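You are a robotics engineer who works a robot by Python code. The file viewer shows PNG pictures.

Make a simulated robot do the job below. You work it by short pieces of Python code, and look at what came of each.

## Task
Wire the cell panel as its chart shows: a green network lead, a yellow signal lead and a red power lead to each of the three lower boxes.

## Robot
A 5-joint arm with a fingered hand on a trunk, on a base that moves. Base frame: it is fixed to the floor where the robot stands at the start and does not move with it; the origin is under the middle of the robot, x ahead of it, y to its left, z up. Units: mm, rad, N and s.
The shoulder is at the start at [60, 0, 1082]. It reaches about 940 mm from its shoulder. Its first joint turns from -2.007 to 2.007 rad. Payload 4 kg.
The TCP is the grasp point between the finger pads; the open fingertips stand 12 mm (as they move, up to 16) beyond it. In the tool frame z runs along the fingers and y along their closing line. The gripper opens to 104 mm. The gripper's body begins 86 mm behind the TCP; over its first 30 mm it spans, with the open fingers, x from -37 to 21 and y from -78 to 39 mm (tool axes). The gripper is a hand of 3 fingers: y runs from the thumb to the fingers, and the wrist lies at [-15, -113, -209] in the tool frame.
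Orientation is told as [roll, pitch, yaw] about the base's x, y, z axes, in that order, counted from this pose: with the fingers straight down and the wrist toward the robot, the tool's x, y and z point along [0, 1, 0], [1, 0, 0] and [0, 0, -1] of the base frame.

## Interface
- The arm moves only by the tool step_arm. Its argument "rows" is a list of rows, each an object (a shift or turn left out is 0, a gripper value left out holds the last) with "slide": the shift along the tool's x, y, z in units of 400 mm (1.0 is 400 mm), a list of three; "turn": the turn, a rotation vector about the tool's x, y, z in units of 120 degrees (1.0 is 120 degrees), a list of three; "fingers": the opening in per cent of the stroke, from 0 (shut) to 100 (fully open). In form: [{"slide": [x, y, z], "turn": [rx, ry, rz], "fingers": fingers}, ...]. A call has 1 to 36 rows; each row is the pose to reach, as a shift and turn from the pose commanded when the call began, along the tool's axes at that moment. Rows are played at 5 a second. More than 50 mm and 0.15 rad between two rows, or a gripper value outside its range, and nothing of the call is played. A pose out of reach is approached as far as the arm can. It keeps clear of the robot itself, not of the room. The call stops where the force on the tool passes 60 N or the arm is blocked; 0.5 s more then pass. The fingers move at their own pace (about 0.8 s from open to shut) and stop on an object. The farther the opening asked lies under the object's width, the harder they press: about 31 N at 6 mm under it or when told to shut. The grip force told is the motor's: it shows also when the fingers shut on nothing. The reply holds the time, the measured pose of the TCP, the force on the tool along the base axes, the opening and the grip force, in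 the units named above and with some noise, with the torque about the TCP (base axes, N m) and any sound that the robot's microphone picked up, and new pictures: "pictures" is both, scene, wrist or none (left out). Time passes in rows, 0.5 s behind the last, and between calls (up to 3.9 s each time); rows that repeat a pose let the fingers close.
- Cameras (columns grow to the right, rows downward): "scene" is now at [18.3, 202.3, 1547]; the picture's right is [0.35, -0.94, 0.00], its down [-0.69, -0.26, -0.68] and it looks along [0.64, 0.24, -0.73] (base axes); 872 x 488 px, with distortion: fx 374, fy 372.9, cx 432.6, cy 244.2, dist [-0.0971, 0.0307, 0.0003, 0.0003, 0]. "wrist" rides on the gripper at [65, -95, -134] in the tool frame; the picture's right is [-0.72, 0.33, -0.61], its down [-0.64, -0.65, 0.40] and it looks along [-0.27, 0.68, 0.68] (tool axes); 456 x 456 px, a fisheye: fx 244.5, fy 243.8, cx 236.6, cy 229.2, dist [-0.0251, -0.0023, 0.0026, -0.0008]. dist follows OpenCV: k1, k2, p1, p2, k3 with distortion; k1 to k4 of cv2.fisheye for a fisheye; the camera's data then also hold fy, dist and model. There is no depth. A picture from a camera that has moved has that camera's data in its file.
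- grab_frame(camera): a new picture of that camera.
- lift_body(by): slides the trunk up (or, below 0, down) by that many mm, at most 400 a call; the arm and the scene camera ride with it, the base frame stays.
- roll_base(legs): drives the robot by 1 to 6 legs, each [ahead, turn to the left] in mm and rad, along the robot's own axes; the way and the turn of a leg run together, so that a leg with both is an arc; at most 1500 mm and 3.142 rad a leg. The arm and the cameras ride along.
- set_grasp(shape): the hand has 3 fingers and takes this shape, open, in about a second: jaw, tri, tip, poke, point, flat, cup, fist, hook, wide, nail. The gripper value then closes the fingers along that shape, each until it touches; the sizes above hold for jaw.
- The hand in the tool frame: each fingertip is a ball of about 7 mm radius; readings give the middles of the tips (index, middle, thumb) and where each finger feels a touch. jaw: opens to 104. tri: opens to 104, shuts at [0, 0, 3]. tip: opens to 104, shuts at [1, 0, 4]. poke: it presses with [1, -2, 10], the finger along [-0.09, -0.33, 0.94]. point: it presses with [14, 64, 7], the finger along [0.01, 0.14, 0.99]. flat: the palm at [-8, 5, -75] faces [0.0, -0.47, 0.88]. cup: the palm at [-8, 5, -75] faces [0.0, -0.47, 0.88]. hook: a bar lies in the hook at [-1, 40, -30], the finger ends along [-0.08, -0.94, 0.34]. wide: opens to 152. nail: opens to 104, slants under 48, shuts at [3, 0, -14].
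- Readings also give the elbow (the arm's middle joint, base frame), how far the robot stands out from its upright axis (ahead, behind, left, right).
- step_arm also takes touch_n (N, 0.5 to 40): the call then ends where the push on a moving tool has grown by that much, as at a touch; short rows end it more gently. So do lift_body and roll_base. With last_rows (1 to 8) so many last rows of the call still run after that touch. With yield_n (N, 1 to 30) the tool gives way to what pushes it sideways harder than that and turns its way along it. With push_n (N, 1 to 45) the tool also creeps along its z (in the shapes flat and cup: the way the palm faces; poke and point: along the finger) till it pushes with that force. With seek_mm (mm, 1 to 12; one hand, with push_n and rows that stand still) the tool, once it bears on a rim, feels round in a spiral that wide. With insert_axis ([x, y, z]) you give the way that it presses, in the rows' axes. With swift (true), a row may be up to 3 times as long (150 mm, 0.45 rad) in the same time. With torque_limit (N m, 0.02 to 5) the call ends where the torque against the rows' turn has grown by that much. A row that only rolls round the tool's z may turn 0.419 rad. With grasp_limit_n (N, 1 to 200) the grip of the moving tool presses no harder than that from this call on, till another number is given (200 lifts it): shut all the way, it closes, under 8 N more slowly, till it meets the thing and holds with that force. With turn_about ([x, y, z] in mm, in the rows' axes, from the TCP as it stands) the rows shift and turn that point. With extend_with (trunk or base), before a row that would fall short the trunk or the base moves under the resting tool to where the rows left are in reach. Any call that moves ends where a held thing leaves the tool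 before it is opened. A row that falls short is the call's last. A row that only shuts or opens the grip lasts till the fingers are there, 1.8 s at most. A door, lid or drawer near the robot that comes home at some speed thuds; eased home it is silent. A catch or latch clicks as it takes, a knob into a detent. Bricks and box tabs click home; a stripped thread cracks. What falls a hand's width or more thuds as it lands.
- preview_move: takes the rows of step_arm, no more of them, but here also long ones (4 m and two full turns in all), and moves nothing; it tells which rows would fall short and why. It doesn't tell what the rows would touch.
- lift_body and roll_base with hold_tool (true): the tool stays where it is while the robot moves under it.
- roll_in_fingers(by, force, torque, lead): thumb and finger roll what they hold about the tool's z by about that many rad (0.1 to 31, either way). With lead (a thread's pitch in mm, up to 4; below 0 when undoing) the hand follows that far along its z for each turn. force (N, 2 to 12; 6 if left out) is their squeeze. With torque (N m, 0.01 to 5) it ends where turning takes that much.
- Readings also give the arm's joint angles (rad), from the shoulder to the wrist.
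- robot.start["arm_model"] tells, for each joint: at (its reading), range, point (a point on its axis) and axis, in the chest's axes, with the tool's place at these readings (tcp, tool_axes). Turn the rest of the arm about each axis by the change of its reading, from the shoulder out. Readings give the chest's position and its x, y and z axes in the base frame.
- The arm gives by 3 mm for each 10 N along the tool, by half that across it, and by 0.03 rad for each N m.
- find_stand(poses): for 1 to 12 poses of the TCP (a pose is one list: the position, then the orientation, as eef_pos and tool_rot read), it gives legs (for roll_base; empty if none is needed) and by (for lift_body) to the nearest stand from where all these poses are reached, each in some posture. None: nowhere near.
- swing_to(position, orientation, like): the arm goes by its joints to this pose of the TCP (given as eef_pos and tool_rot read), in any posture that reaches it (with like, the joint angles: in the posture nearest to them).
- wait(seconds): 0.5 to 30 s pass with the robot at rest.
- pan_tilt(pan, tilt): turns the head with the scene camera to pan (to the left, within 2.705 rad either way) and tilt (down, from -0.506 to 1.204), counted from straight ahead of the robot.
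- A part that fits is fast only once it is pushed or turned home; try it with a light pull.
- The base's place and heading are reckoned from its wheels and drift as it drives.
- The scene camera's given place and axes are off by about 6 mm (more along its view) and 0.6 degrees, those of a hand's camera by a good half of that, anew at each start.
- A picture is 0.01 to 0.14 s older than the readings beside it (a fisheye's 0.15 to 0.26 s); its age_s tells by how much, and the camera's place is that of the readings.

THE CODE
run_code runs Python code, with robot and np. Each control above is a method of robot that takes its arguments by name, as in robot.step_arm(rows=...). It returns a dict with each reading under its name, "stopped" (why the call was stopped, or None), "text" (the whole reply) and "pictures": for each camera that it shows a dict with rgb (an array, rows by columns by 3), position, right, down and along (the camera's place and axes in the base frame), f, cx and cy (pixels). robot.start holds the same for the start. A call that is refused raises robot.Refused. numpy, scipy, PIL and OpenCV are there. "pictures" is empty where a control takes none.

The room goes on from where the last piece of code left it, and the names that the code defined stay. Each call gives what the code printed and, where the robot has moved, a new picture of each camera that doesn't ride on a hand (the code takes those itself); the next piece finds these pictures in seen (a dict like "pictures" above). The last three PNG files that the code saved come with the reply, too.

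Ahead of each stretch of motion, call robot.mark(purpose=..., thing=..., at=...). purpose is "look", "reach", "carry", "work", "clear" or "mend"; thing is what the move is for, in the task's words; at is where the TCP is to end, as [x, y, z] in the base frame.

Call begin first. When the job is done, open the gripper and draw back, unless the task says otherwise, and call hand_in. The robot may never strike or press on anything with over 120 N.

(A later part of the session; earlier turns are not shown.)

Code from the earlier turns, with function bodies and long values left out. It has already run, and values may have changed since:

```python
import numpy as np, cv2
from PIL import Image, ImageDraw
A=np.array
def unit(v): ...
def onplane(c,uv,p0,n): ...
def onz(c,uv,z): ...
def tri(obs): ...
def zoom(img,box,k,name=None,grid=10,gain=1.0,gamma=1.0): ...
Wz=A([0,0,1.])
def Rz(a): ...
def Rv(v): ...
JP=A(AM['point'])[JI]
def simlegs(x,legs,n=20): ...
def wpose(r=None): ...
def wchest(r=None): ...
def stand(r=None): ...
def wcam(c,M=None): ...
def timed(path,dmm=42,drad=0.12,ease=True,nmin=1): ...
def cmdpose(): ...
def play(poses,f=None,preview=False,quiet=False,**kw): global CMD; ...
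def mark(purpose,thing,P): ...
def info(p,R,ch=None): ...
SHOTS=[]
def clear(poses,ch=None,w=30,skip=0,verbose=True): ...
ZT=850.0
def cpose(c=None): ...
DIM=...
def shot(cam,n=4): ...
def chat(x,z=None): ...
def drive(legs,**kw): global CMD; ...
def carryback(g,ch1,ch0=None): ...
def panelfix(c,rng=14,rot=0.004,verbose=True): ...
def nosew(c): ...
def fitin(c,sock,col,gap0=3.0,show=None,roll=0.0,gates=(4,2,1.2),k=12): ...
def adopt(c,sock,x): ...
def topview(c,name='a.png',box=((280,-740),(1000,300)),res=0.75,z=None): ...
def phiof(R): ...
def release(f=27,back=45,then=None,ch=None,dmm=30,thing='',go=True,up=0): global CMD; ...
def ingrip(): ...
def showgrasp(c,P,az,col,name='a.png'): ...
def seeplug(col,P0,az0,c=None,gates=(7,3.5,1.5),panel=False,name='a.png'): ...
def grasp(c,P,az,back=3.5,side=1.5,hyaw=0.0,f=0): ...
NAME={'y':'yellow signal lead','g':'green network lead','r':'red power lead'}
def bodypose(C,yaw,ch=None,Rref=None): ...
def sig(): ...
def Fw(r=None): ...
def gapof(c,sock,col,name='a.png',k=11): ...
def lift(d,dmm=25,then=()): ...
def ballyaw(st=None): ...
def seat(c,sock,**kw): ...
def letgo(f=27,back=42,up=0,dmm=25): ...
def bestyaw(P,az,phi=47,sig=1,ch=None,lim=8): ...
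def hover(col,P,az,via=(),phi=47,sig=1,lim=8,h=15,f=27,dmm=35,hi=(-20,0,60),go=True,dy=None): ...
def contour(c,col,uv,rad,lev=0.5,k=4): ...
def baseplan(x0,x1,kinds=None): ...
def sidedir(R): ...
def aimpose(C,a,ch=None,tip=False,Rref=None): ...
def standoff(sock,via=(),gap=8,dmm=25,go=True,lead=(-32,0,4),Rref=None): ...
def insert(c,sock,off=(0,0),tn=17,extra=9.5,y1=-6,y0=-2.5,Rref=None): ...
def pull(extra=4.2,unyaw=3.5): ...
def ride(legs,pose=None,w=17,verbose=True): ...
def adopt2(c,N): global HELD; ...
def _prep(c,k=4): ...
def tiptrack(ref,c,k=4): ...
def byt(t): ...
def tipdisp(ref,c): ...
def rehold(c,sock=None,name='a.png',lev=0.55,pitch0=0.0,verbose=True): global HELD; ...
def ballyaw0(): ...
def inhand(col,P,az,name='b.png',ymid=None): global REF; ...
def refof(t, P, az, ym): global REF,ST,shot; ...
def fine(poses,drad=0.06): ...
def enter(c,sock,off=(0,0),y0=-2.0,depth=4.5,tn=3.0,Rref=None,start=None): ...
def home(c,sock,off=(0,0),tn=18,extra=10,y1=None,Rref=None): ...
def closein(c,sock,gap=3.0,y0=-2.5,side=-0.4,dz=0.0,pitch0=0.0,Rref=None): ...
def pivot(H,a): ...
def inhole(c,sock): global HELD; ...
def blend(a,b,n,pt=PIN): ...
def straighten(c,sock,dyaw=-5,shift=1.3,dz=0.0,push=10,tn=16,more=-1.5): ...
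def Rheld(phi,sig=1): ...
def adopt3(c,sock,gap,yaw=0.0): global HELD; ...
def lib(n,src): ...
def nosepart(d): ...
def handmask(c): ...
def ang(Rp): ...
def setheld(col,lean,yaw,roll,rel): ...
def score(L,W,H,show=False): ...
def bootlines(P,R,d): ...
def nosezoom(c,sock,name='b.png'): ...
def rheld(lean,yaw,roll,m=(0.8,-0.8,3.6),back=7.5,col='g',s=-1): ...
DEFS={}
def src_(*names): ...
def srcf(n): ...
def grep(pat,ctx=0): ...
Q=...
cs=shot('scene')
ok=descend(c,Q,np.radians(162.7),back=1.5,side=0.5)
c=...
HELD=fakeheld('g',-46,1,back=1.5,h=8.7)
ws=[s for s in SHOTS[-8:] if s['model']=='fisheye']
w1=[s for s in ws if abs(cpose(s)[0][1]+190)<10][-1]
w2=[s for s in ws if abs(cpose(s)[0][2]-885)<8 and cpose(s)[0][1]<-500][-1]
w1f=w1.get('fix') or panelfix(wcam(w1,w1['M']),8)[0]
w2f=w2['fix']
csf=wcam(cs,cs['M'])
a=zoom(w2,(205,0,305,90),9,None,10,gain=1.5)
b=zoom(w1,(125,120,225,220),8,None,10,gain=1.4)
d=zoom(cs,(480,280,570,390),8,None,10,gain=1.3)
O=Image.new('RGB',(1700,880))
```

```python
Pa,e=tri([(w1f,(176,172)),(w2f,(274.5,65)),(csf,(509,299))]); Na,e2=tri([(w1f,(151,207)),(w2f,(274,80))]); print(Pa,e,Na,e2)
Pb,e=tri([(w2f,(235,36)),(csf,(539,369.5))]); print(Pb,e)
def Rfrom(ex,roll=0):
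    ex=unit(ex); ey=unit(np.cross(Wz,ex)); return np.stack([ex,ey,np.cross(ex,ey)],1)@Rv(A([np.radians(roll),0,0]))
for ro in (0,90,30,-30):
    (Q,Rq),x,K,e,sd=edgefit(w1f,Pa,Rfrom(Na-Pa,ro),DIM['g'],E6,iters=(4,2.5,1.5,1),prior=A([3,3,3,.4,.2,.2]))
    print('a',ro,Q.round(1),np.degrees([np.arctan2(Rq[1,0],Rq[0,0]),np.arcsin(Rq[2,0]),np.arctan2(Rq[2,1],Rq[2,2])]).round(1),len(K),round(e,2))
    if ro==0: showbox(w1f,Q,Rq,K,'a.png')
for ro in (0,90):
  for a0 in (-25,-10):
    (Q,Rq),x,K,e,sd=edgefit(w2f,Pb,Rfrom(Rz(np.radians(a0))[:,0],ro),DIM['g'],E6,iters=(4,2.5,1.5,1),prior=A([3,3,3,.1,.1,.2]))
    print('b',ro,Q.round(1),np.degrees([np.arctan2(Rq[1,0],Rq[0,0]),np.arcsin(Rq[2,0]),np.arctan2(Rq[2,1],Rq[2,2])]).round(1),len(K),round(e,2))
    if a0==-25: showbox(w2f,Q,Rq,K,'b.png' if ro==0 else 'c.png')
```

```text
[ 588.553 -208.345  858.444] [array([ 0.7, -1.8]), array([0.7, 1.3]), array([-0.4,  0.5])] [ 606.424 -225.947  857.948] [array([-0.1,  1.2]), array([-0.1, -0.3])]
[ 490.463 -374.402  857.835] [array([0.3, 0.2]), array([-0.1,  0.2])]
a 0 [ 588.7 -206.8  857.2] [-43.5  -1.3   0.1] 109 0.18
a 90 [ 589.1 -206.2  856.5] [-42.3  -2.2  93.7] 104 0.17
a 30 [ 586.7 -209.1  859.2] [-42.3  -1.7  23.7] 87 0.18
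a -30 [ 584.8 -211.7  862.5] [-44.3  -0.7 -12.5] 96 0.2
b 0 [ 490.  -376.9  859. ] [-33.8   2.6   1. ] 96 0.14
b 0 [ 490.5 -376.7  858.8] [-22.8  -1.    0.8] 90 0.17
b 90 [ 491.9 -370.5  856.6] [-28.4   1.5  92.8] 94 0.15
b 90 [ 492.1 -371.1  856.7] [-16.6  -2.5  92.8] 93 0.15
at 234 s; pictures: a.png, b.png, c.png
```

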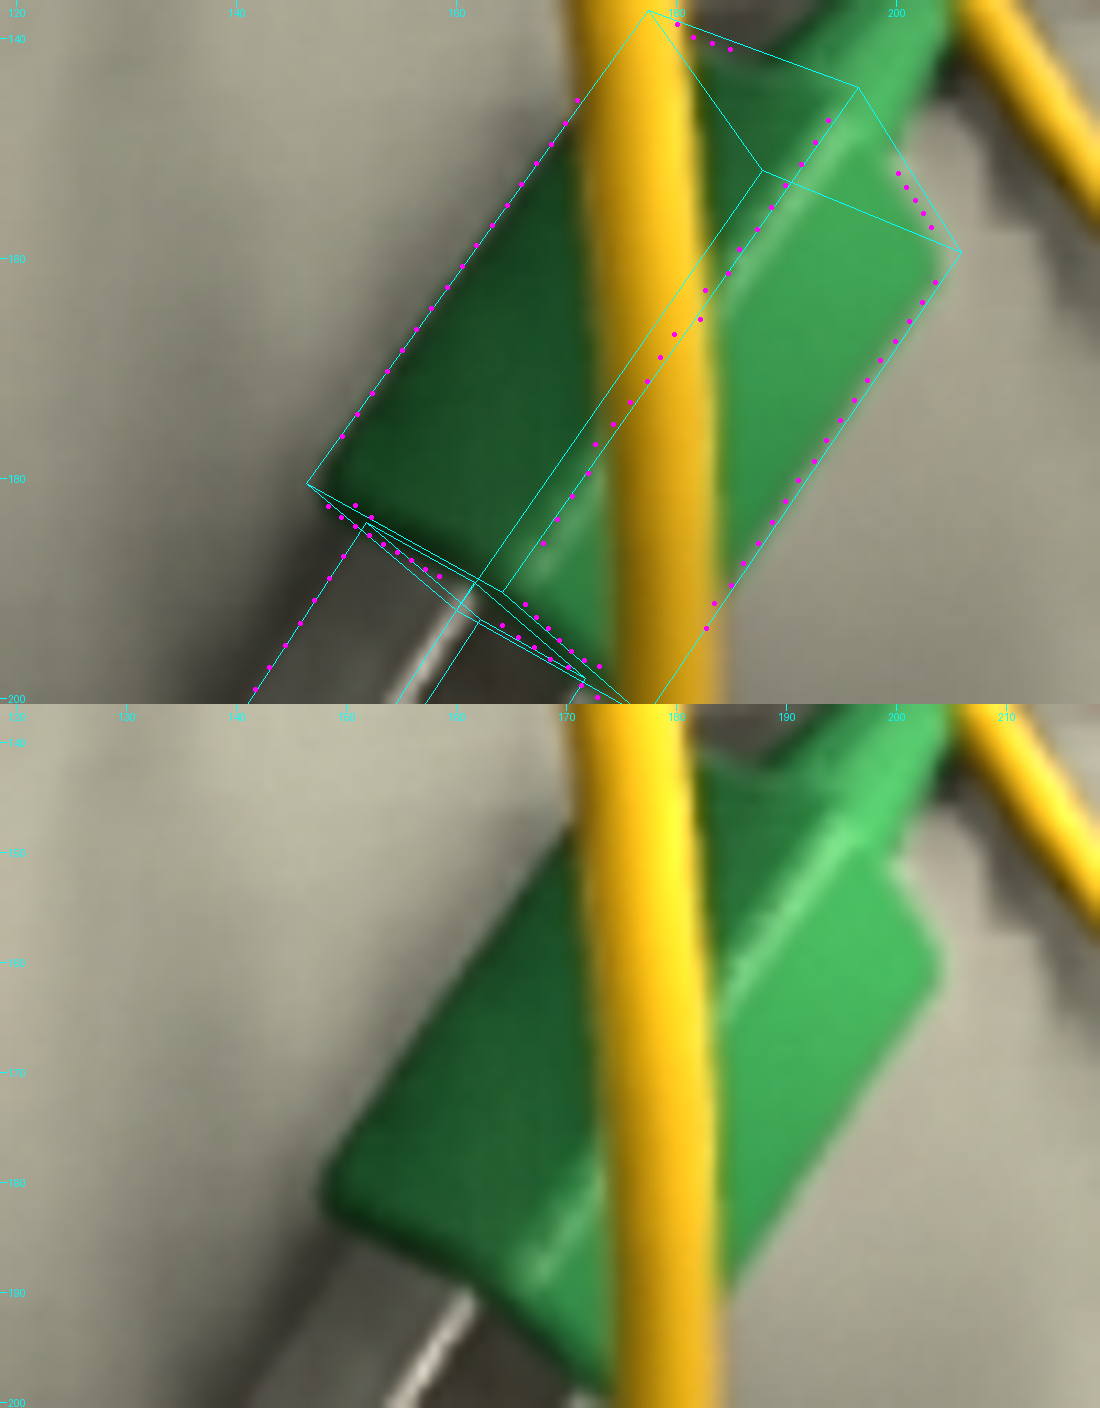

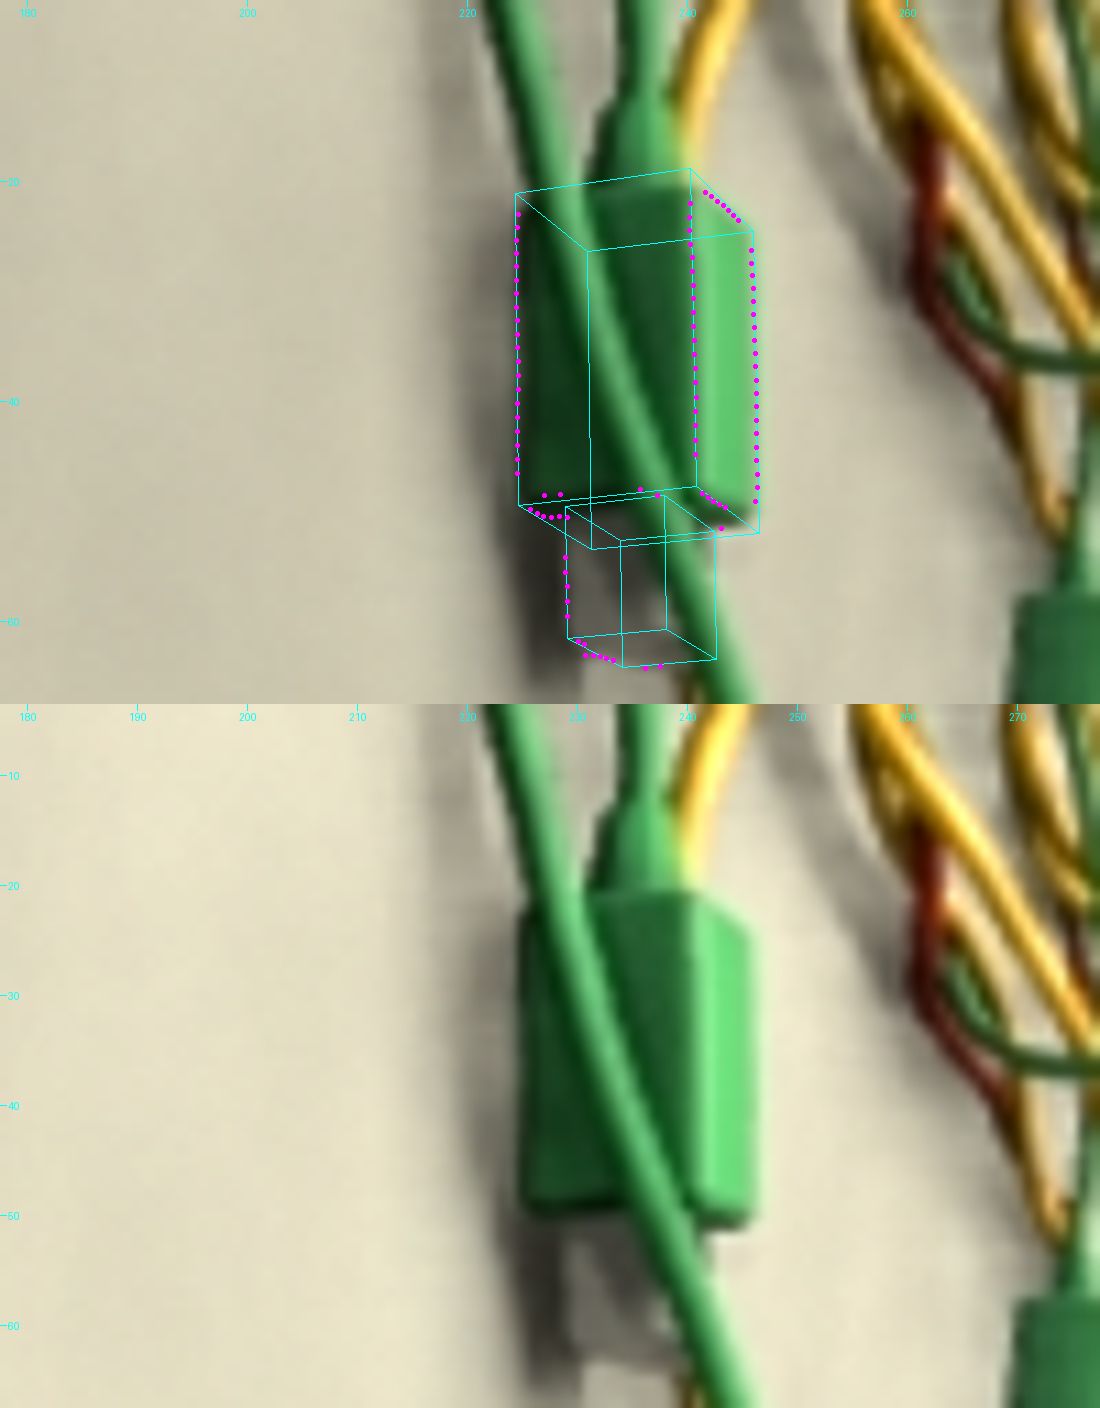

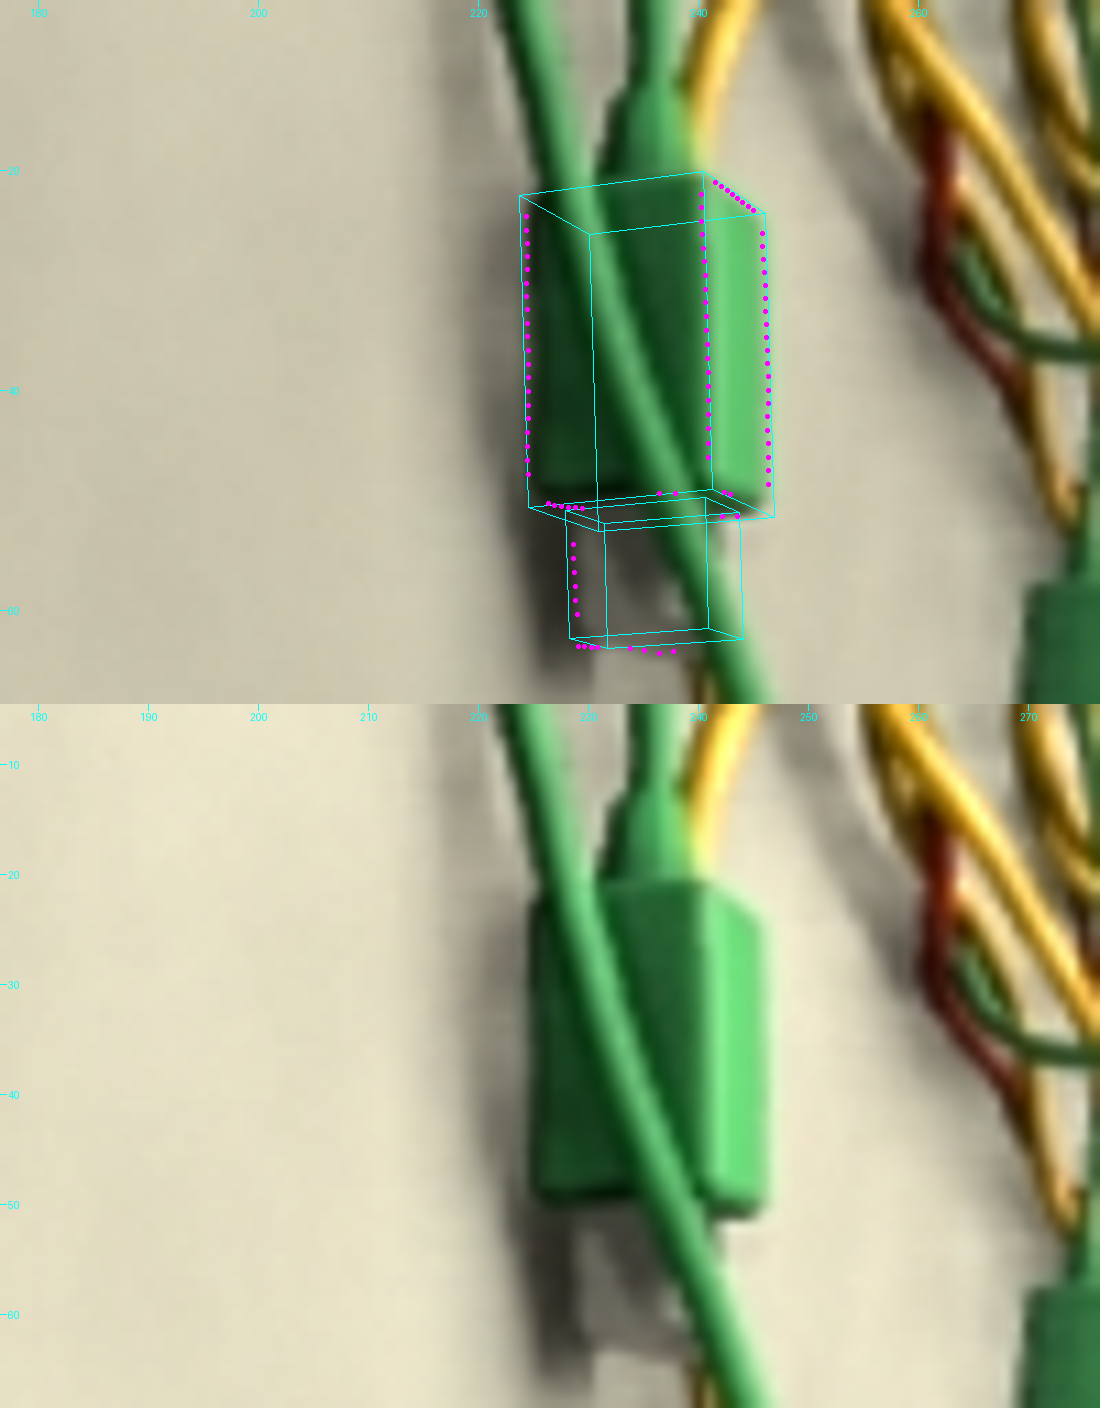

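```python
lib(41,'''
def pose5(P,beta,q5,ch=None,pt=PIN):
    """tool point at P, wrist roll axis beta degrees below the horizontal, wrist roll q5"""
    ch=ch or wchest(); P=A(P,float); d=ch[1].T@(P-ch[0])-JP[1]; az=np.arctan2(d[1],d[0])
    for _ in range(6):
        q=A([-az,0.5,1.0,np.radians(90+beta)-o3-1.5,q5]); R=ch[1]@fk(q)[1]; p=P-R@pt
        W=ch[1].T@(p+R@WT-ch[0])-JP[1]; az=np.arctan2(W[1],W[0])
    return p,R
def betaof(R): return np.degrees(np.arcsin(-(R@AT)[2]))
def plugdir(R,H=None):
    """azimuth and pitch of the held plug, and the way it is pitched up from"""
    Rp=R@(H or HELD)['R']; ex=Rp[:,0]; ax=np.cross(ex,Wz); t=(Rv(unit(ax)*np.arccos(ex[2]))@Rp)[:,2]
    return np.degrees([np.arctan2(ex[1],ex[0]),np.arcsin(ex[2]),np.arctan2(-t[1],-t[0])]).round(1)
''')
ch=wchest(); print('cam in chest',ch[1].T@(csf['position']-ch[0]))
p,R=cmdpose(); print(betaof(R),info(p,R),plugdir(R))
for b,q5 in ((34,-1.05),(34,0),(34,1.05),(15,1.05),(15,.8),(15,1.3)):
    g=pose5([590,-590,1500],b,q5); print(b,q5,betaof(g[1]).round(1),info(*g),plugdir(g[1]))
for z,b in ((1560,15),(1580,10),(1600,5)):
    g=pose5([590,-590,z],b,1.05); print(z,b,info(*g))
S=ch[0]+ch[1]@JP[1]; print(S)
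for q1 in (57,70):
    a=stand()[2]+np.radians(q1); g2=pose5(A([S[0]+540*np.cos(a),S[1]+540*np.sin(a),1570]),12,1.05); print(g2[0],info(*g2))
    play([pose5([590,-590,1200],30,0),pose5([590,-590,1570],12,1.05),g2],preview=True)
```

```text
cam in chest [-13.606 254.508 473.214]
33.68847640972289 q [-0.7   0.62  2.15 -0.61 -1.04] err 0.006 reach 0.568 margin 0.42 [162.    0.2 162. ]
34 -1.05 34.0 q [-0.64  0.23  0.65  1.29 -1.05] err 0.002 reach 0.977 margin 0.54 [158.6   0.  159.1]
34 0 34.0 q [-0.57  0.27  0.57  1.33  0.  ] err -0.001 reach 0.984 margin 0.53 [128.8  43.2 103.2]
34 1.05 34.0 q [-0.53  0.08  0.93  1.16  1.05] err -0.005 reach 0.937 margin 0.40 [-85.8  87.7  64.6]
15 1.05 15.0 q [-0.54 -0.16  1.42  0.57  1.06] err -0.026 reach 0.825 margin 0.16 [-155.7   70.3   64.3]
15 0.8 15.0 q [-0.54 -0.14  1.37  0.6   0.81] err -0.022 reach 0.838 margin 0.18 [172.   67.8  70.8]
15 1.3 15.0 q [-0.54 -0.18  1.46  0.54  1.31] err -0.029 reach 0.811 margin 0.14 [-127.4   65.2   58.1]
1560 15 q [-0.54 -0.06  1.12  0.77  1.06] err -0.026 reach 0.898 margin 0.26
1580 10 q [-0.54 -0.07  1.14  0.68  1.06] err -0.033 reach 0.895 margin 0.24
1600 5 q [-0.54 -0.08  1.15  0.59  1.05] err -0.038 reach 0.892 margin 0.23
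[  91.112 -799.779 1081.719]
[ 469.142 -418.08  1571.182] q [-0.93 -0.07  1.15  0.71  1.06] err -0.031 reach 0.893 margin 0.24
3 rows; would fall short: row 2, 3 (row 2: the arm can't take that pose from this posture; short by 311.0 mm and 0.942 rad; no clear posture reaches the last pose from here; with extend_with the robot looks for a place from which the rows are in reach)
[ 373.589 -342.824 1571.182] q [-1.16 -0.07  1.15  0.71  1.06] err -0.031 reach 0.893 margin 0.24
3 rows; would fall short: row 2, 3 (row 2: the arm can't take that pose from this posture; short by 311.0 mm and 0.942 rad; no clear posture reaches the last pose from here; with extend_with the robot looks for a place from which the rows are in reach)
at 234 s; pictures: scene
```

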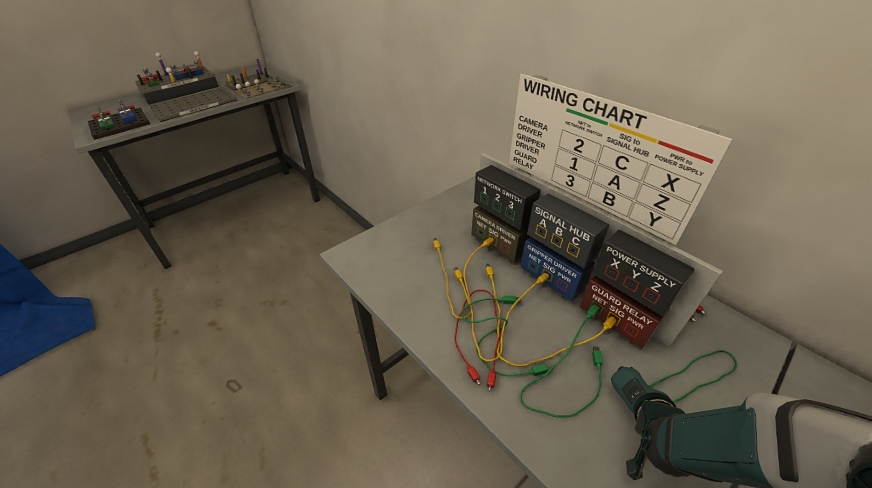

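```python
lib(42,'''
def pose5(P,beta,q5,ch=None,pt=PIN):
    """tool point at P, wrist roll axis beta degrees below the horizontal, wrist roll q5"""
    ch=ch or wchest(); P=A(P,float); d=ch[1].T@(P-ch[0])-JP[1]; az0=np.arctan2(d[1],d[0])
    def mk(az):
        R=ch[1]@fk(A([-az,0.5,1.0,np.radians(90+beta)-o3-1.5,q5]))[1]; return P-R@pt,R
    def f(az):
        p,R=mk(az); W=ch[1].T@(p+R@WT-ch[0])-JP[1]; return W[1]*np.cos(az)-W[0]*np.sin(az)
    return mk(brentq(f,az0-.4,az0+.4))
def key5(pose=None,ch=None):
    p,R=pose or cmdpose(); return np.r_[p+R@PIN,betaof(R),wik(p,R,ch)[0][4]]
def path5(keys,ch=None,n=160,start=None):
    """smooth path through keys (u,v,z,beta,q5), from the present pose on"""
    K=A([key5(start,ch)]+[list(k) for k in keys],float)
    s=np.r_[0,np.cumsum([max(np.linalg.norm(b[:3]-a[:3]),4*abs(b[3]-a[3]),250*abs(b[4]-a[4]),1e-3)**0.8 for a,b in zip(K,K[1:])])]
    F=PchipInterpolator(s,K); return [pose5(k[:3],k[3],k[4],ch) for k in F(np.linspace(0,s[-1],n))]
''')
print(key5())
keys=[(603,-548,900,34,-1.0),(600,-575,1150,32,0.4),(592,-590,1400,22,1.05),(585,-585,1560,12,1.05)]
path=timed(path5(keys),dmm=38,drad=.13); clear(path,w=17); print(len(path),info(*path[-1]))
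play(path,preview=True)
for q1 in (60,70,80):
    a=stand()[2]+np.radians(q1); k2=(S[0]+540*np.cos(a),S[1]+540*np.sin(a),1570,12,1.05)
    pa=timed(path5(keys+[k2]),dmm=45,drad=.14); print(q1,k2,len(pa),info(*pa[-1])); play(pa[:36],preview=True)
```

```text
[ 603.189 -544.14   858.922   33.688   -1.043]
clear {'table': (15.5, 0, 1)} qmargin 0.13 reach 0.880
26 q [-0.54 -0.1   1.21  0.67  1.05] err -0.000 reach 0.880 margin 0.22
26 rows; every row is in reach
60 (np.float64(449.1284984498543), np.float64(-395.52099141346264), 1570, 12, 1.05) 29 q [-0.97 -0.07  1.15  0.71  1.05] err -0.000 reach 0.893 margin 0.24
29 rows; every row is in reach
70 (np.float64(373.4908055403148), np.float64(-339.49369579246667), 1570, 12, 1.05) 31 q [-1.15 -0.07  1.15  0.71  1.05] err -0.000 reach 0.893 margin 0.24
31 rows; every row is in reach
80 (np.float64(289.2731813588515), np.float64(-297.4519282212754), 1570, 12, 1.05) 33 q [-1.32 -0.07  1.15  0.71  1.05] err -0.000 reach 0.893 margin 0.24
33 rows; would fall short: row 32, 33 (row 32: the arm would meet the robot's body; short by 11.0 mm and 0.017 rad; the last pose is in reach with the trunk moved by 50.0 mm; with extend_with the robot looks for a place from which the rows are in reach)
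at 234 s; pictures: scene
```

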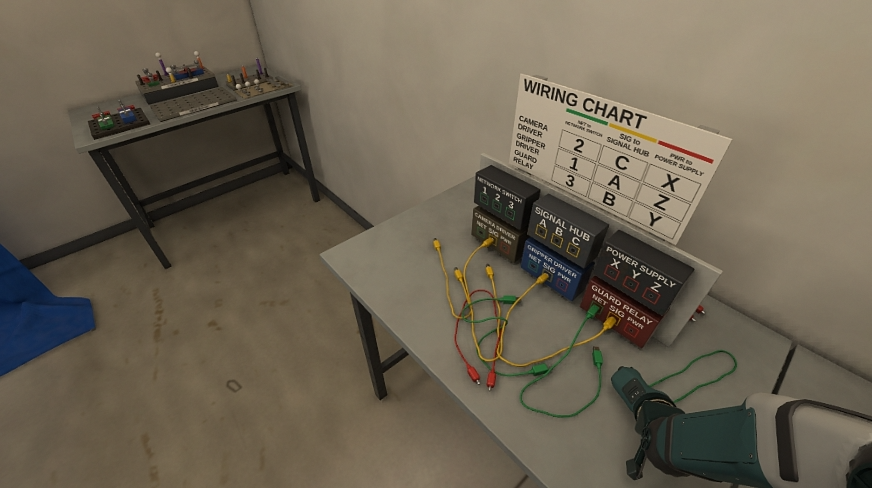

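```python
mark('carry',NAME['g'],[660,195,ZT+10])
r=play(path)
cs=shot('scene'); c=shot('wrist'); zoom(c,(0,0,456,456),2,'b.png',50,gain=1.2); zoom(cs,(540,220,872,488),4,'a.png',20,gain=1.2)
```

```text
t 239.6 pinch [ 582.8 -583.7 1562.5] F [ 0.4 -0.8 -0.8] M [0.04 0.   0.01] w 12.4 g 14.2 tips [[1.3, 13.0, 4.2], [-8.8, -1.7, -59.2], [1.8, -12.5, 2.7]] stop None
    touch: [[1.0, 9.3, 4.0], -, [0.7, -6.7, 3.4]]
    joints allow a turn about the tool's z of: [0.0, 0.0]
    err to aim [-2.2  1.3  2.5] [0.07 0.01 0.33]
at 242 s; pictures: scene, b.png, a.png
```

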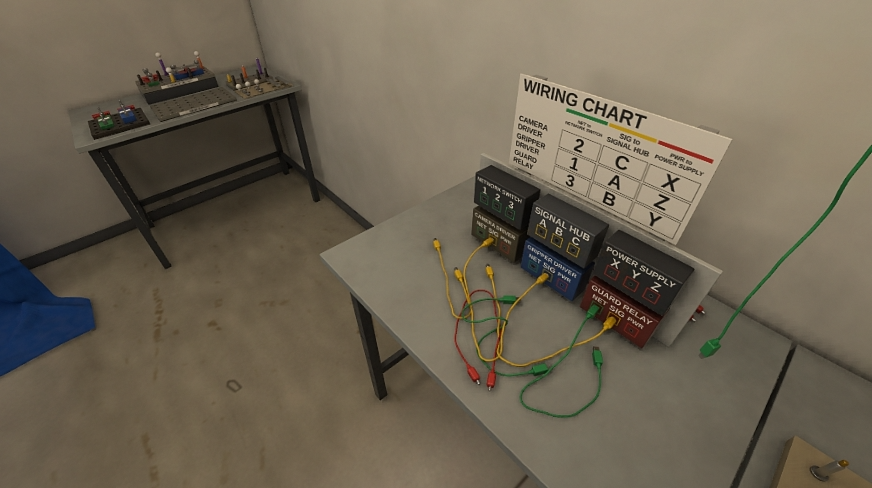

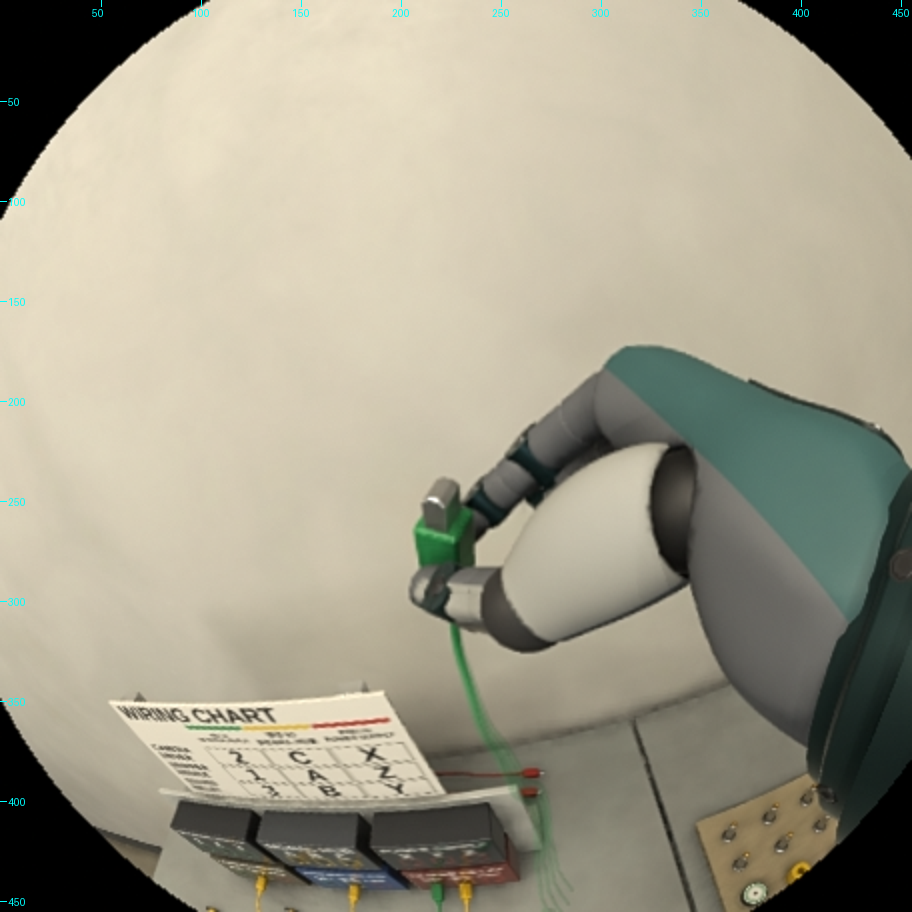

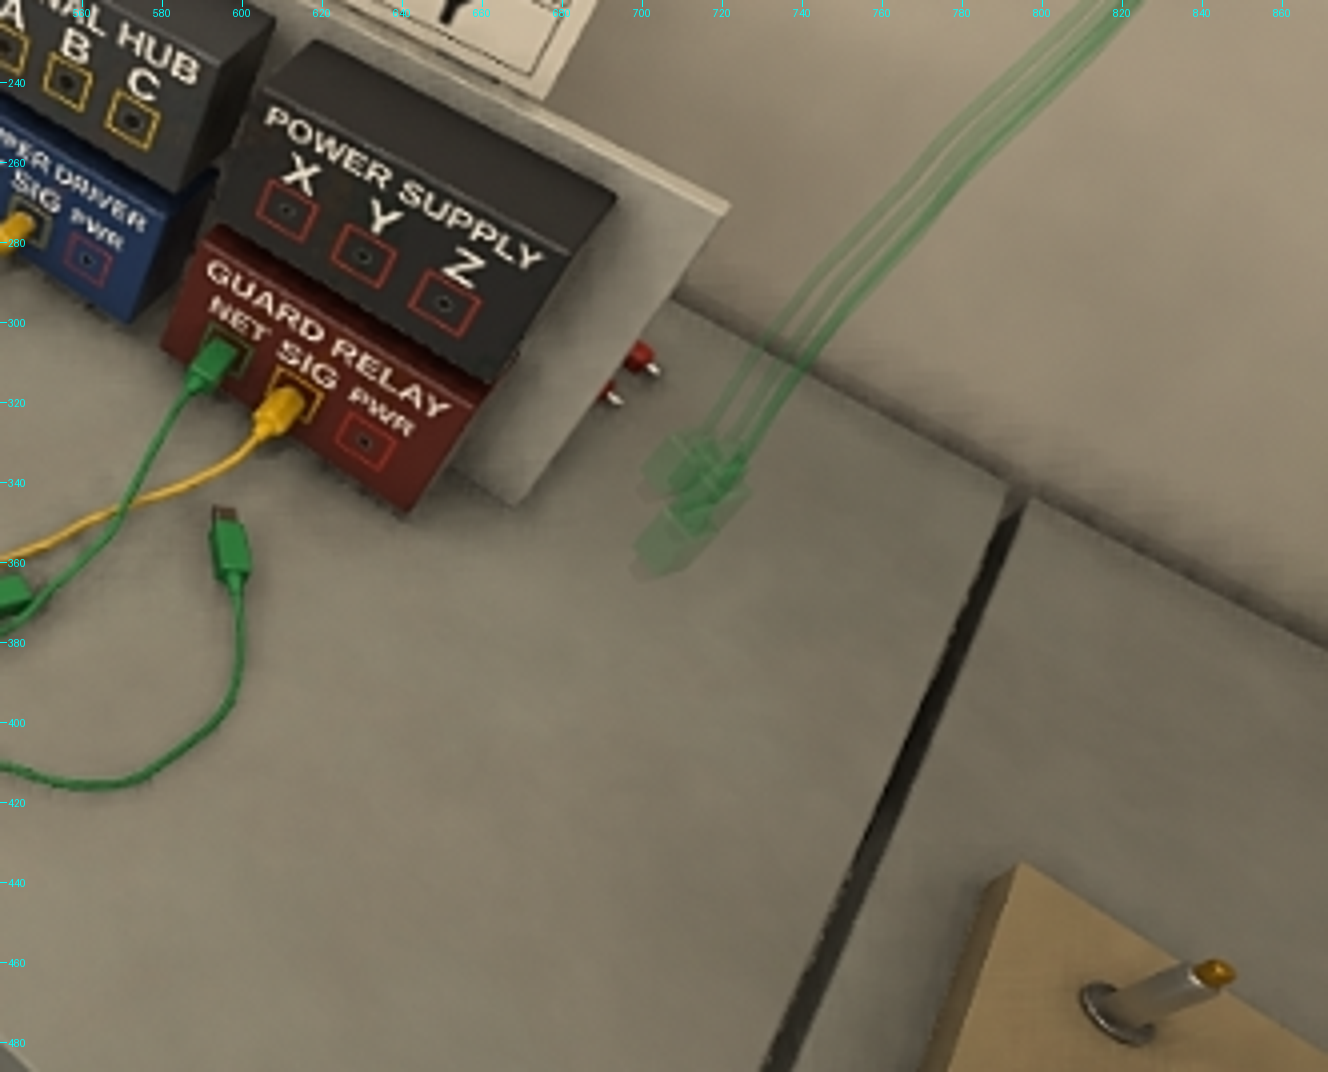

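```python
g1=lambda cam:robot.grab_frame(camera=cam)['pictures'][cam]
fr=[g1('scene') for _ in range(6)]
O=Image.new('RGB',(1500,1000))
for i,f_ in enumerate(fr): O.paste(zoom(f_,(685,315,735,375),8,None,10,gain=1.5),(i%3*420,i//3*490))
O.save('a.png')
csf=wcam(cs); 
for z in (900,930,960,990,1020): print(z,onz(csf,(709,349),z).round())
cwf,x,_=panelfix(wcam(c),10)
zoom(c,(205,365,305,420),14,'b.png',10,gain=1.3)
for uv in ((265,386),(264.5,395.5),(271,386),(270,395.5),(240,387),(222,386.5)): print(uv,onz(cwf,uv,ZT+8).round())
for uv in ((256,392),(268,423)): print(uv,onplane(cwf,uv,A([750,0,0]),A([1,0,0])).round())
```

```text
900 [ 764. -599.  900.]
930 [ 732. -596.  930.]
960 [ 700. -594.  960.]
990 [ 668. -591.  990.]
1020 [ 637. -588. 1020.]
Traceback (most recent call last):
  File "code162", line 8, in <module>
    cwf,x,_=panelfix(wcam(c),10)
            ~~~~~~~~^^^^^^^^^^^^
ValueError: need at least one array to concatenate
at 246 s; pictures: a.png
```

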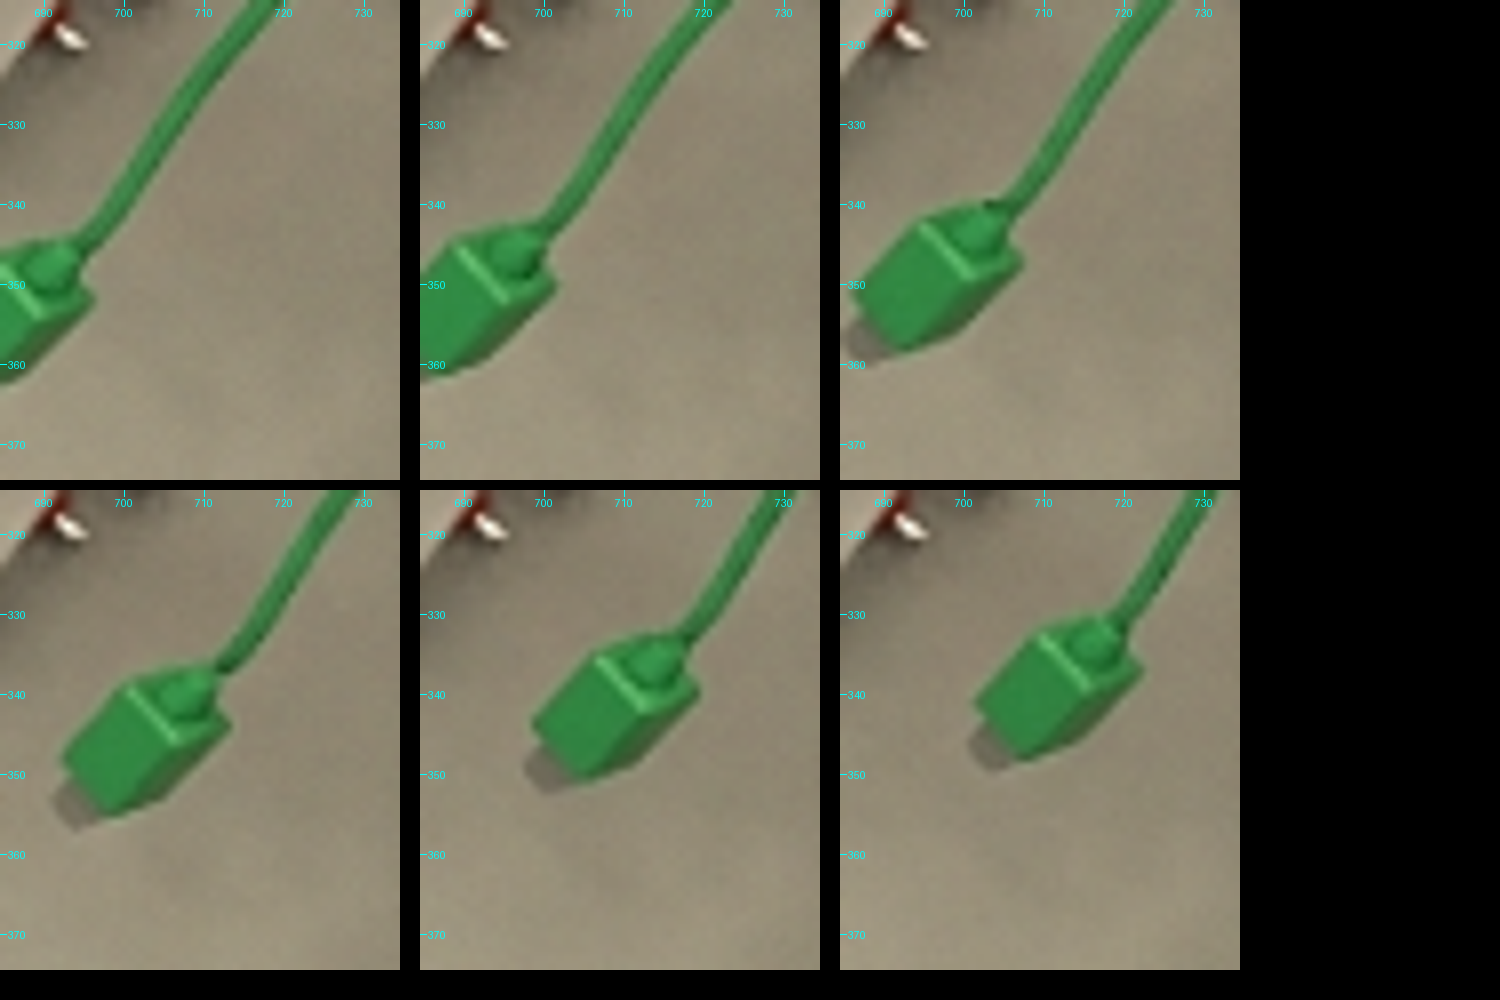

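```python
def hangfit(cam,uv,z0s=(960,1000,1040),name='a.png'):
    out=[]
    for z in z0s:
        for t in np.radians(np.arange(0,180,22.5)):
            ez=A([np.cos(t),np.sin(t),0]); Rp=np.stack([-Wz,np.cross(ez,-Wz),ez],1)
            try: (Q,Rq),x,K,e,sd=edgefit(cam,onz(cam,uv,z),Rp,DIM['g'],E6,iters=(3,2,1.2,1),prior=A([25,25,25,.3,.25,.25]))
            except Exception as ex: continue
            out.append((len(K)*(1-e/.6),Q,Rq,K,e))
    out.sort(key=lambda o:-o[0])
    for o in out[:7]: print(round(o[0],1),o[1].round(),'axis',o[2][:,0].round(2),'top az %.0f'%np.degrees(np.arctan2(o[2][1,2],o[2][0,2])),len(o[3]),round(o[4],2))
    showbox(cam,*out[0][1:4],name); return out[0]
f5=dict(fr[5]); o=hangfit(wcam(f5),(711.5,339.5))
cwf=wcam(c); zoom(c,(205,365,305,420),14,'b.png',10,gain=1.3)
for uv in ((265,386),(264.5,395.5),(271,386),(270,395.5),(240,387),(222,386.5)): print(uv,onz(cwf,uv,ZT+8).round())
for uv in ((256,392),(268,423)): print(uv,onplane(cwf,uv,A([750,0,0]),A([1,0,0])).round())
print(wpose()[1]@HELD['R'][:,0])
```

```text
83.1 [ 649. -583. 1031.] axis [ 0.05  0.04 -1.  ] top az 152 99 0.1
82.8 [ 649. -583. 1031.] axis [ 0.05  0.04 -1.  ] top az 152 99 0.1
82.2 [ 622. -581. 1057.] axis [ 0.07  0.03 -1.  ] top az 64 100 0.11
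82.2 [ 621. -581. 1057.] axis [ 0.07  0.03 -1.  ] top az 64 99 0.1
81.3 [ 659. -583. 1021.] axis [ 0.02  0.04 -1.  ] top az 151 99 0.11
81.0 [ 659. -583. 1021.] axis [ 0.02  0.04 -1.  ] top az 151 99 0.11
76.9 [ 639. -582. 1040.] axis [ 0.04  0.03 -1.  ] top az 63 100 0.14
(265, 386) [ 910. -532.  858.]
(264.5, 395.5) [ 868. -526.  858.]
(271, 386) [ 905. -553.  858.]
(270, 395.5) [ 864. -545.  858.]
(240, 387) [ 925. -441.  858.]
(222, 386.5) [ 939. -372.  858.]
(256, 392) [ 750. -533. 1104.]
(268, 423) [ 750. -526.  864.]
[-0.348 -0.166  0.923]
at 246 s; pictures: a.png, b.png
```

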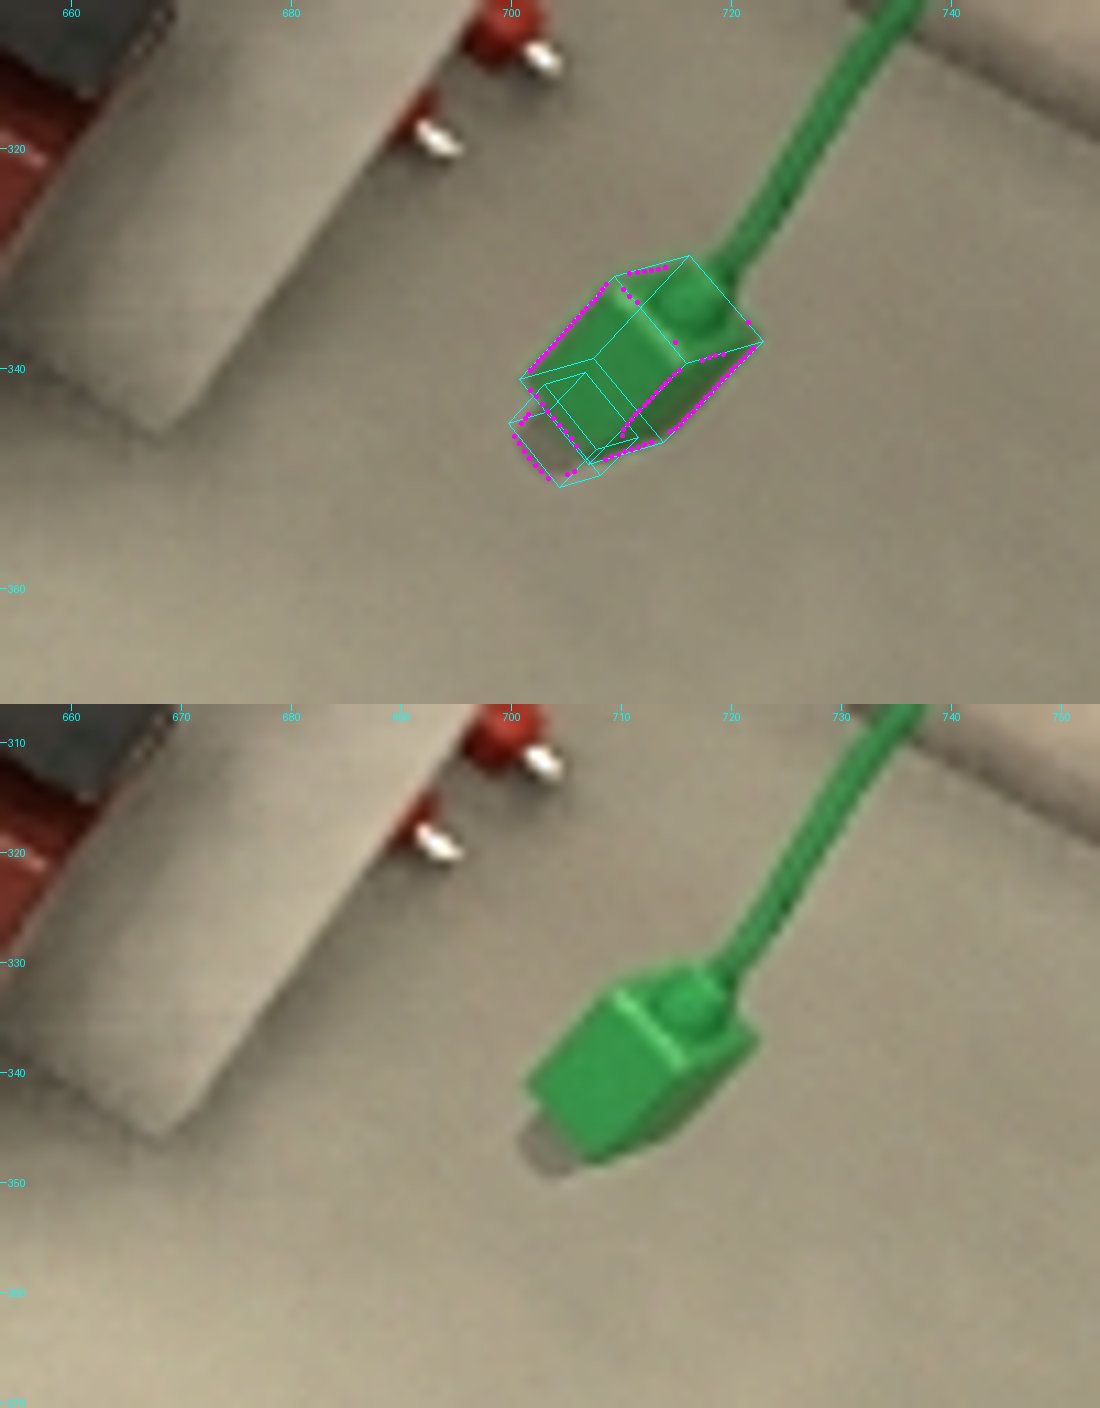

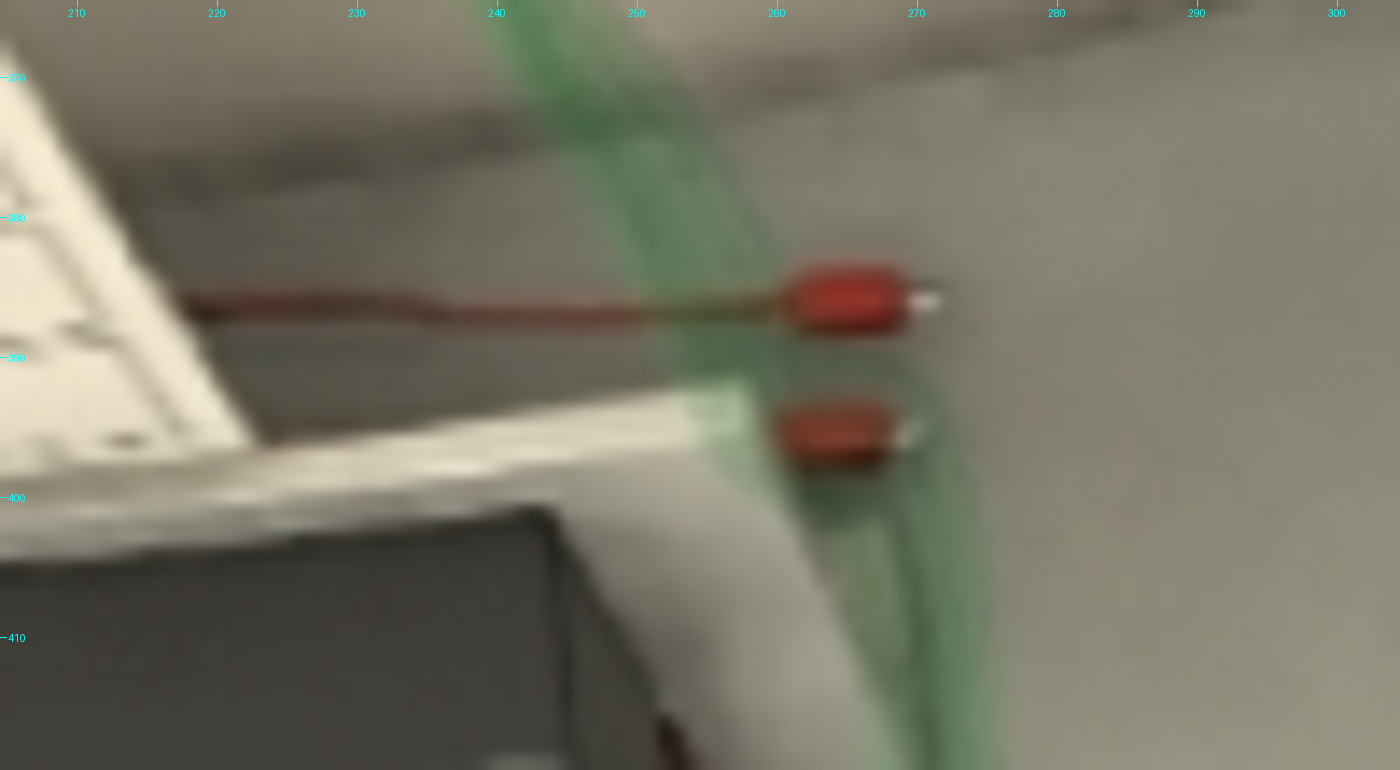

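```python
x0=stand(); S=wchest()[0]+wchest()[1]@JP[1]
a=x0[2]+np.radians(58); k2=(S[0]+545*np.cos(a),S[1]+545*np.sin(a),1525,16,1.05)
am=x0[2]+np.radians(46); k1=(S[0]+542*np.cos(am),S[1]+542*np.sin(am),1545,14,1.05)
pa=timed(path5([k1,k2]),dmm=26,drad=.1); print(len(pa),info(*pa[-1]))
l1=[-200,np.radians(-95.5)-x0[2]]; x1=simlegs(x0,[l1])[-1]; d=A([40,555])-x1[:2]; h=np.arctan2(-d[1],-d[0]); l1[1]=h-x0[2]; x1=simlegs(x0,[l1])[-1]
legs=[l1,[-np.linalg.norm(A([40,555])-x1[:2]),0]]; print(legs)
ride(legs,pose=pa[-1])
pp=simlegs(x0,legs,6); print([carryback(pa[-1],chat(x0),chat(x))[0][:2].round() for x in pp])
play(pa,preview=True)
```

```text
11 q [-0.94 -0.1   1.27  0.68  1.05] err -0.000 reach 0.864 margin 0.22
[[-200, np.float64(-1.466378002985158)], [np.float64(-1201.551925112462), 0]]
ride {} tool ends [ 463.  163. 1526.] stand [ 40. 555.] -95.5 {'legL': 64, 'legR': 37, 'legLb': 583, 'barL': 89, 'barR': 62, 'wall': 649, 'edge': 294}
[array([ 466., -408.]), array([ 514., -513.]), array([ 534., -627.]), array([ 526., -743.]), array([ 491., -853.]), array([ 430., -952.]), array([  347., -1032.]), array([ 366., -833.]), array([ 385., -634.]), array([ 405., -434.]), array([ 424., -235.]), array([444., -36.]), array([463., 164.])]
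11 rows; every row is in reach
at 250 s; pictures: scene
```

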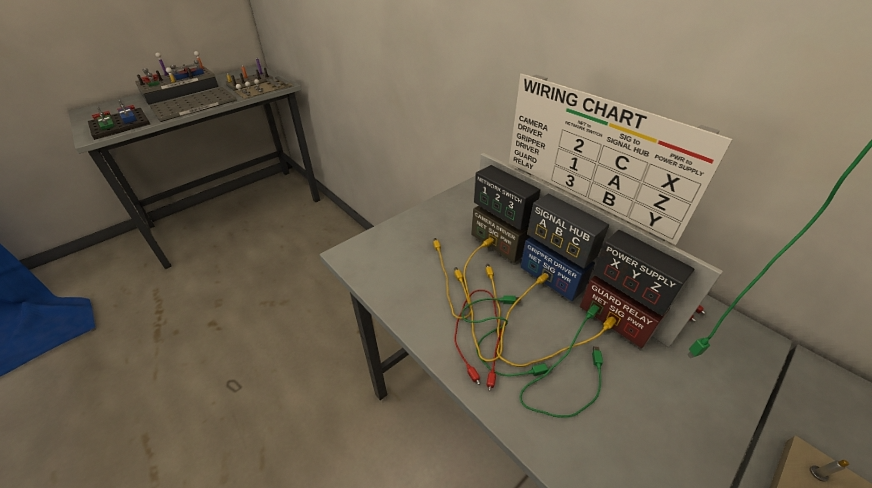

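```python
print([onz(csf,uv,0).round() for uv in ((95,328),(80,298),(0,372),(168,266),(318,200))])
k2=k2[:2]+(1555,13,1.05); k1=k1[:2]+(1558,12.5,1.05)
pa=timed(path5([k1,k2]),dmm=26,drad=.1)
l1=[-280,np.radians(-97)-x0[2]]; x1=simlegs(x0,[l1])[-1]; d=A([40,555])-x1[:2]; h=np.arctan2(-d[1],-d[0]); l1[1]=h-x0[2]; x1=simlegs(x0,[l1])[-1]
legs=[l1,[-np.linalg.norm(A([40,555])-x1[:2]),0]]; print(legs); ride(legs,pose=pa[-1])
r=play(pa)
if not r['stopped']: r=drive(legs)
```

```text
[array([-580., 1510.,    0.]), array([-627., 1831.,    0.]), array([-973., 1510.,    0.]), array([-145., 1762.,    0.]), array([ 917., 1757.,    0.])]
[[-280, np.float64(-1.506369290126869)], [np.float64(-1145.7379974514197), 0]]
ride {} tool ends [ 449.  147. 1556.] stand [ 42. 555.] -97.8 {'legL': 74, 'legR': 37, 'legLb': 590, 'barL': 99, 'barR': 62, 'wall': 647, 'edge': 294}
t 257.1 pinch [ 465.  -405.  1555.4] F [ 1.2 -1.2 -0.8] M [0.03 0.03 0.  ] w 13.1 g 14.3 tips [[2.2, 12.5, 2.4], [-8.8, -1.7, -59.2], [-1.2, -13.5, 3.1]] stop None
    touch: [[1.1, 7.9, 2.4], -, [-0.7, -7.9, 2.7]]
    joints allow a turn about the tool's z of: [0.0, 0.0]
    err to aim [-1.6 -0.4  0.4] [ 0.03 -0.32  0.21]
t 266.7 pinch [ 435.9  113.2 1554.3] F [-0.4 -0.  -0.4] M [0.02 0.02 0.  ] w 13.3 g 14.2 tips [[2.2, 12.5, 2.4], [-8.8, -1.7, -59.2], [1.1, -13.0, 2.8]] stop None
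    touch: [[1.9, 8.6, 3.5], -, [0.7, -8.2, 3.0]]
    cut short: leg 1
stand [ 27.294 523.745  -1.72 ] wanted [ 41.667 554.772  -1.708]
at 267 s; pictures: scene
```

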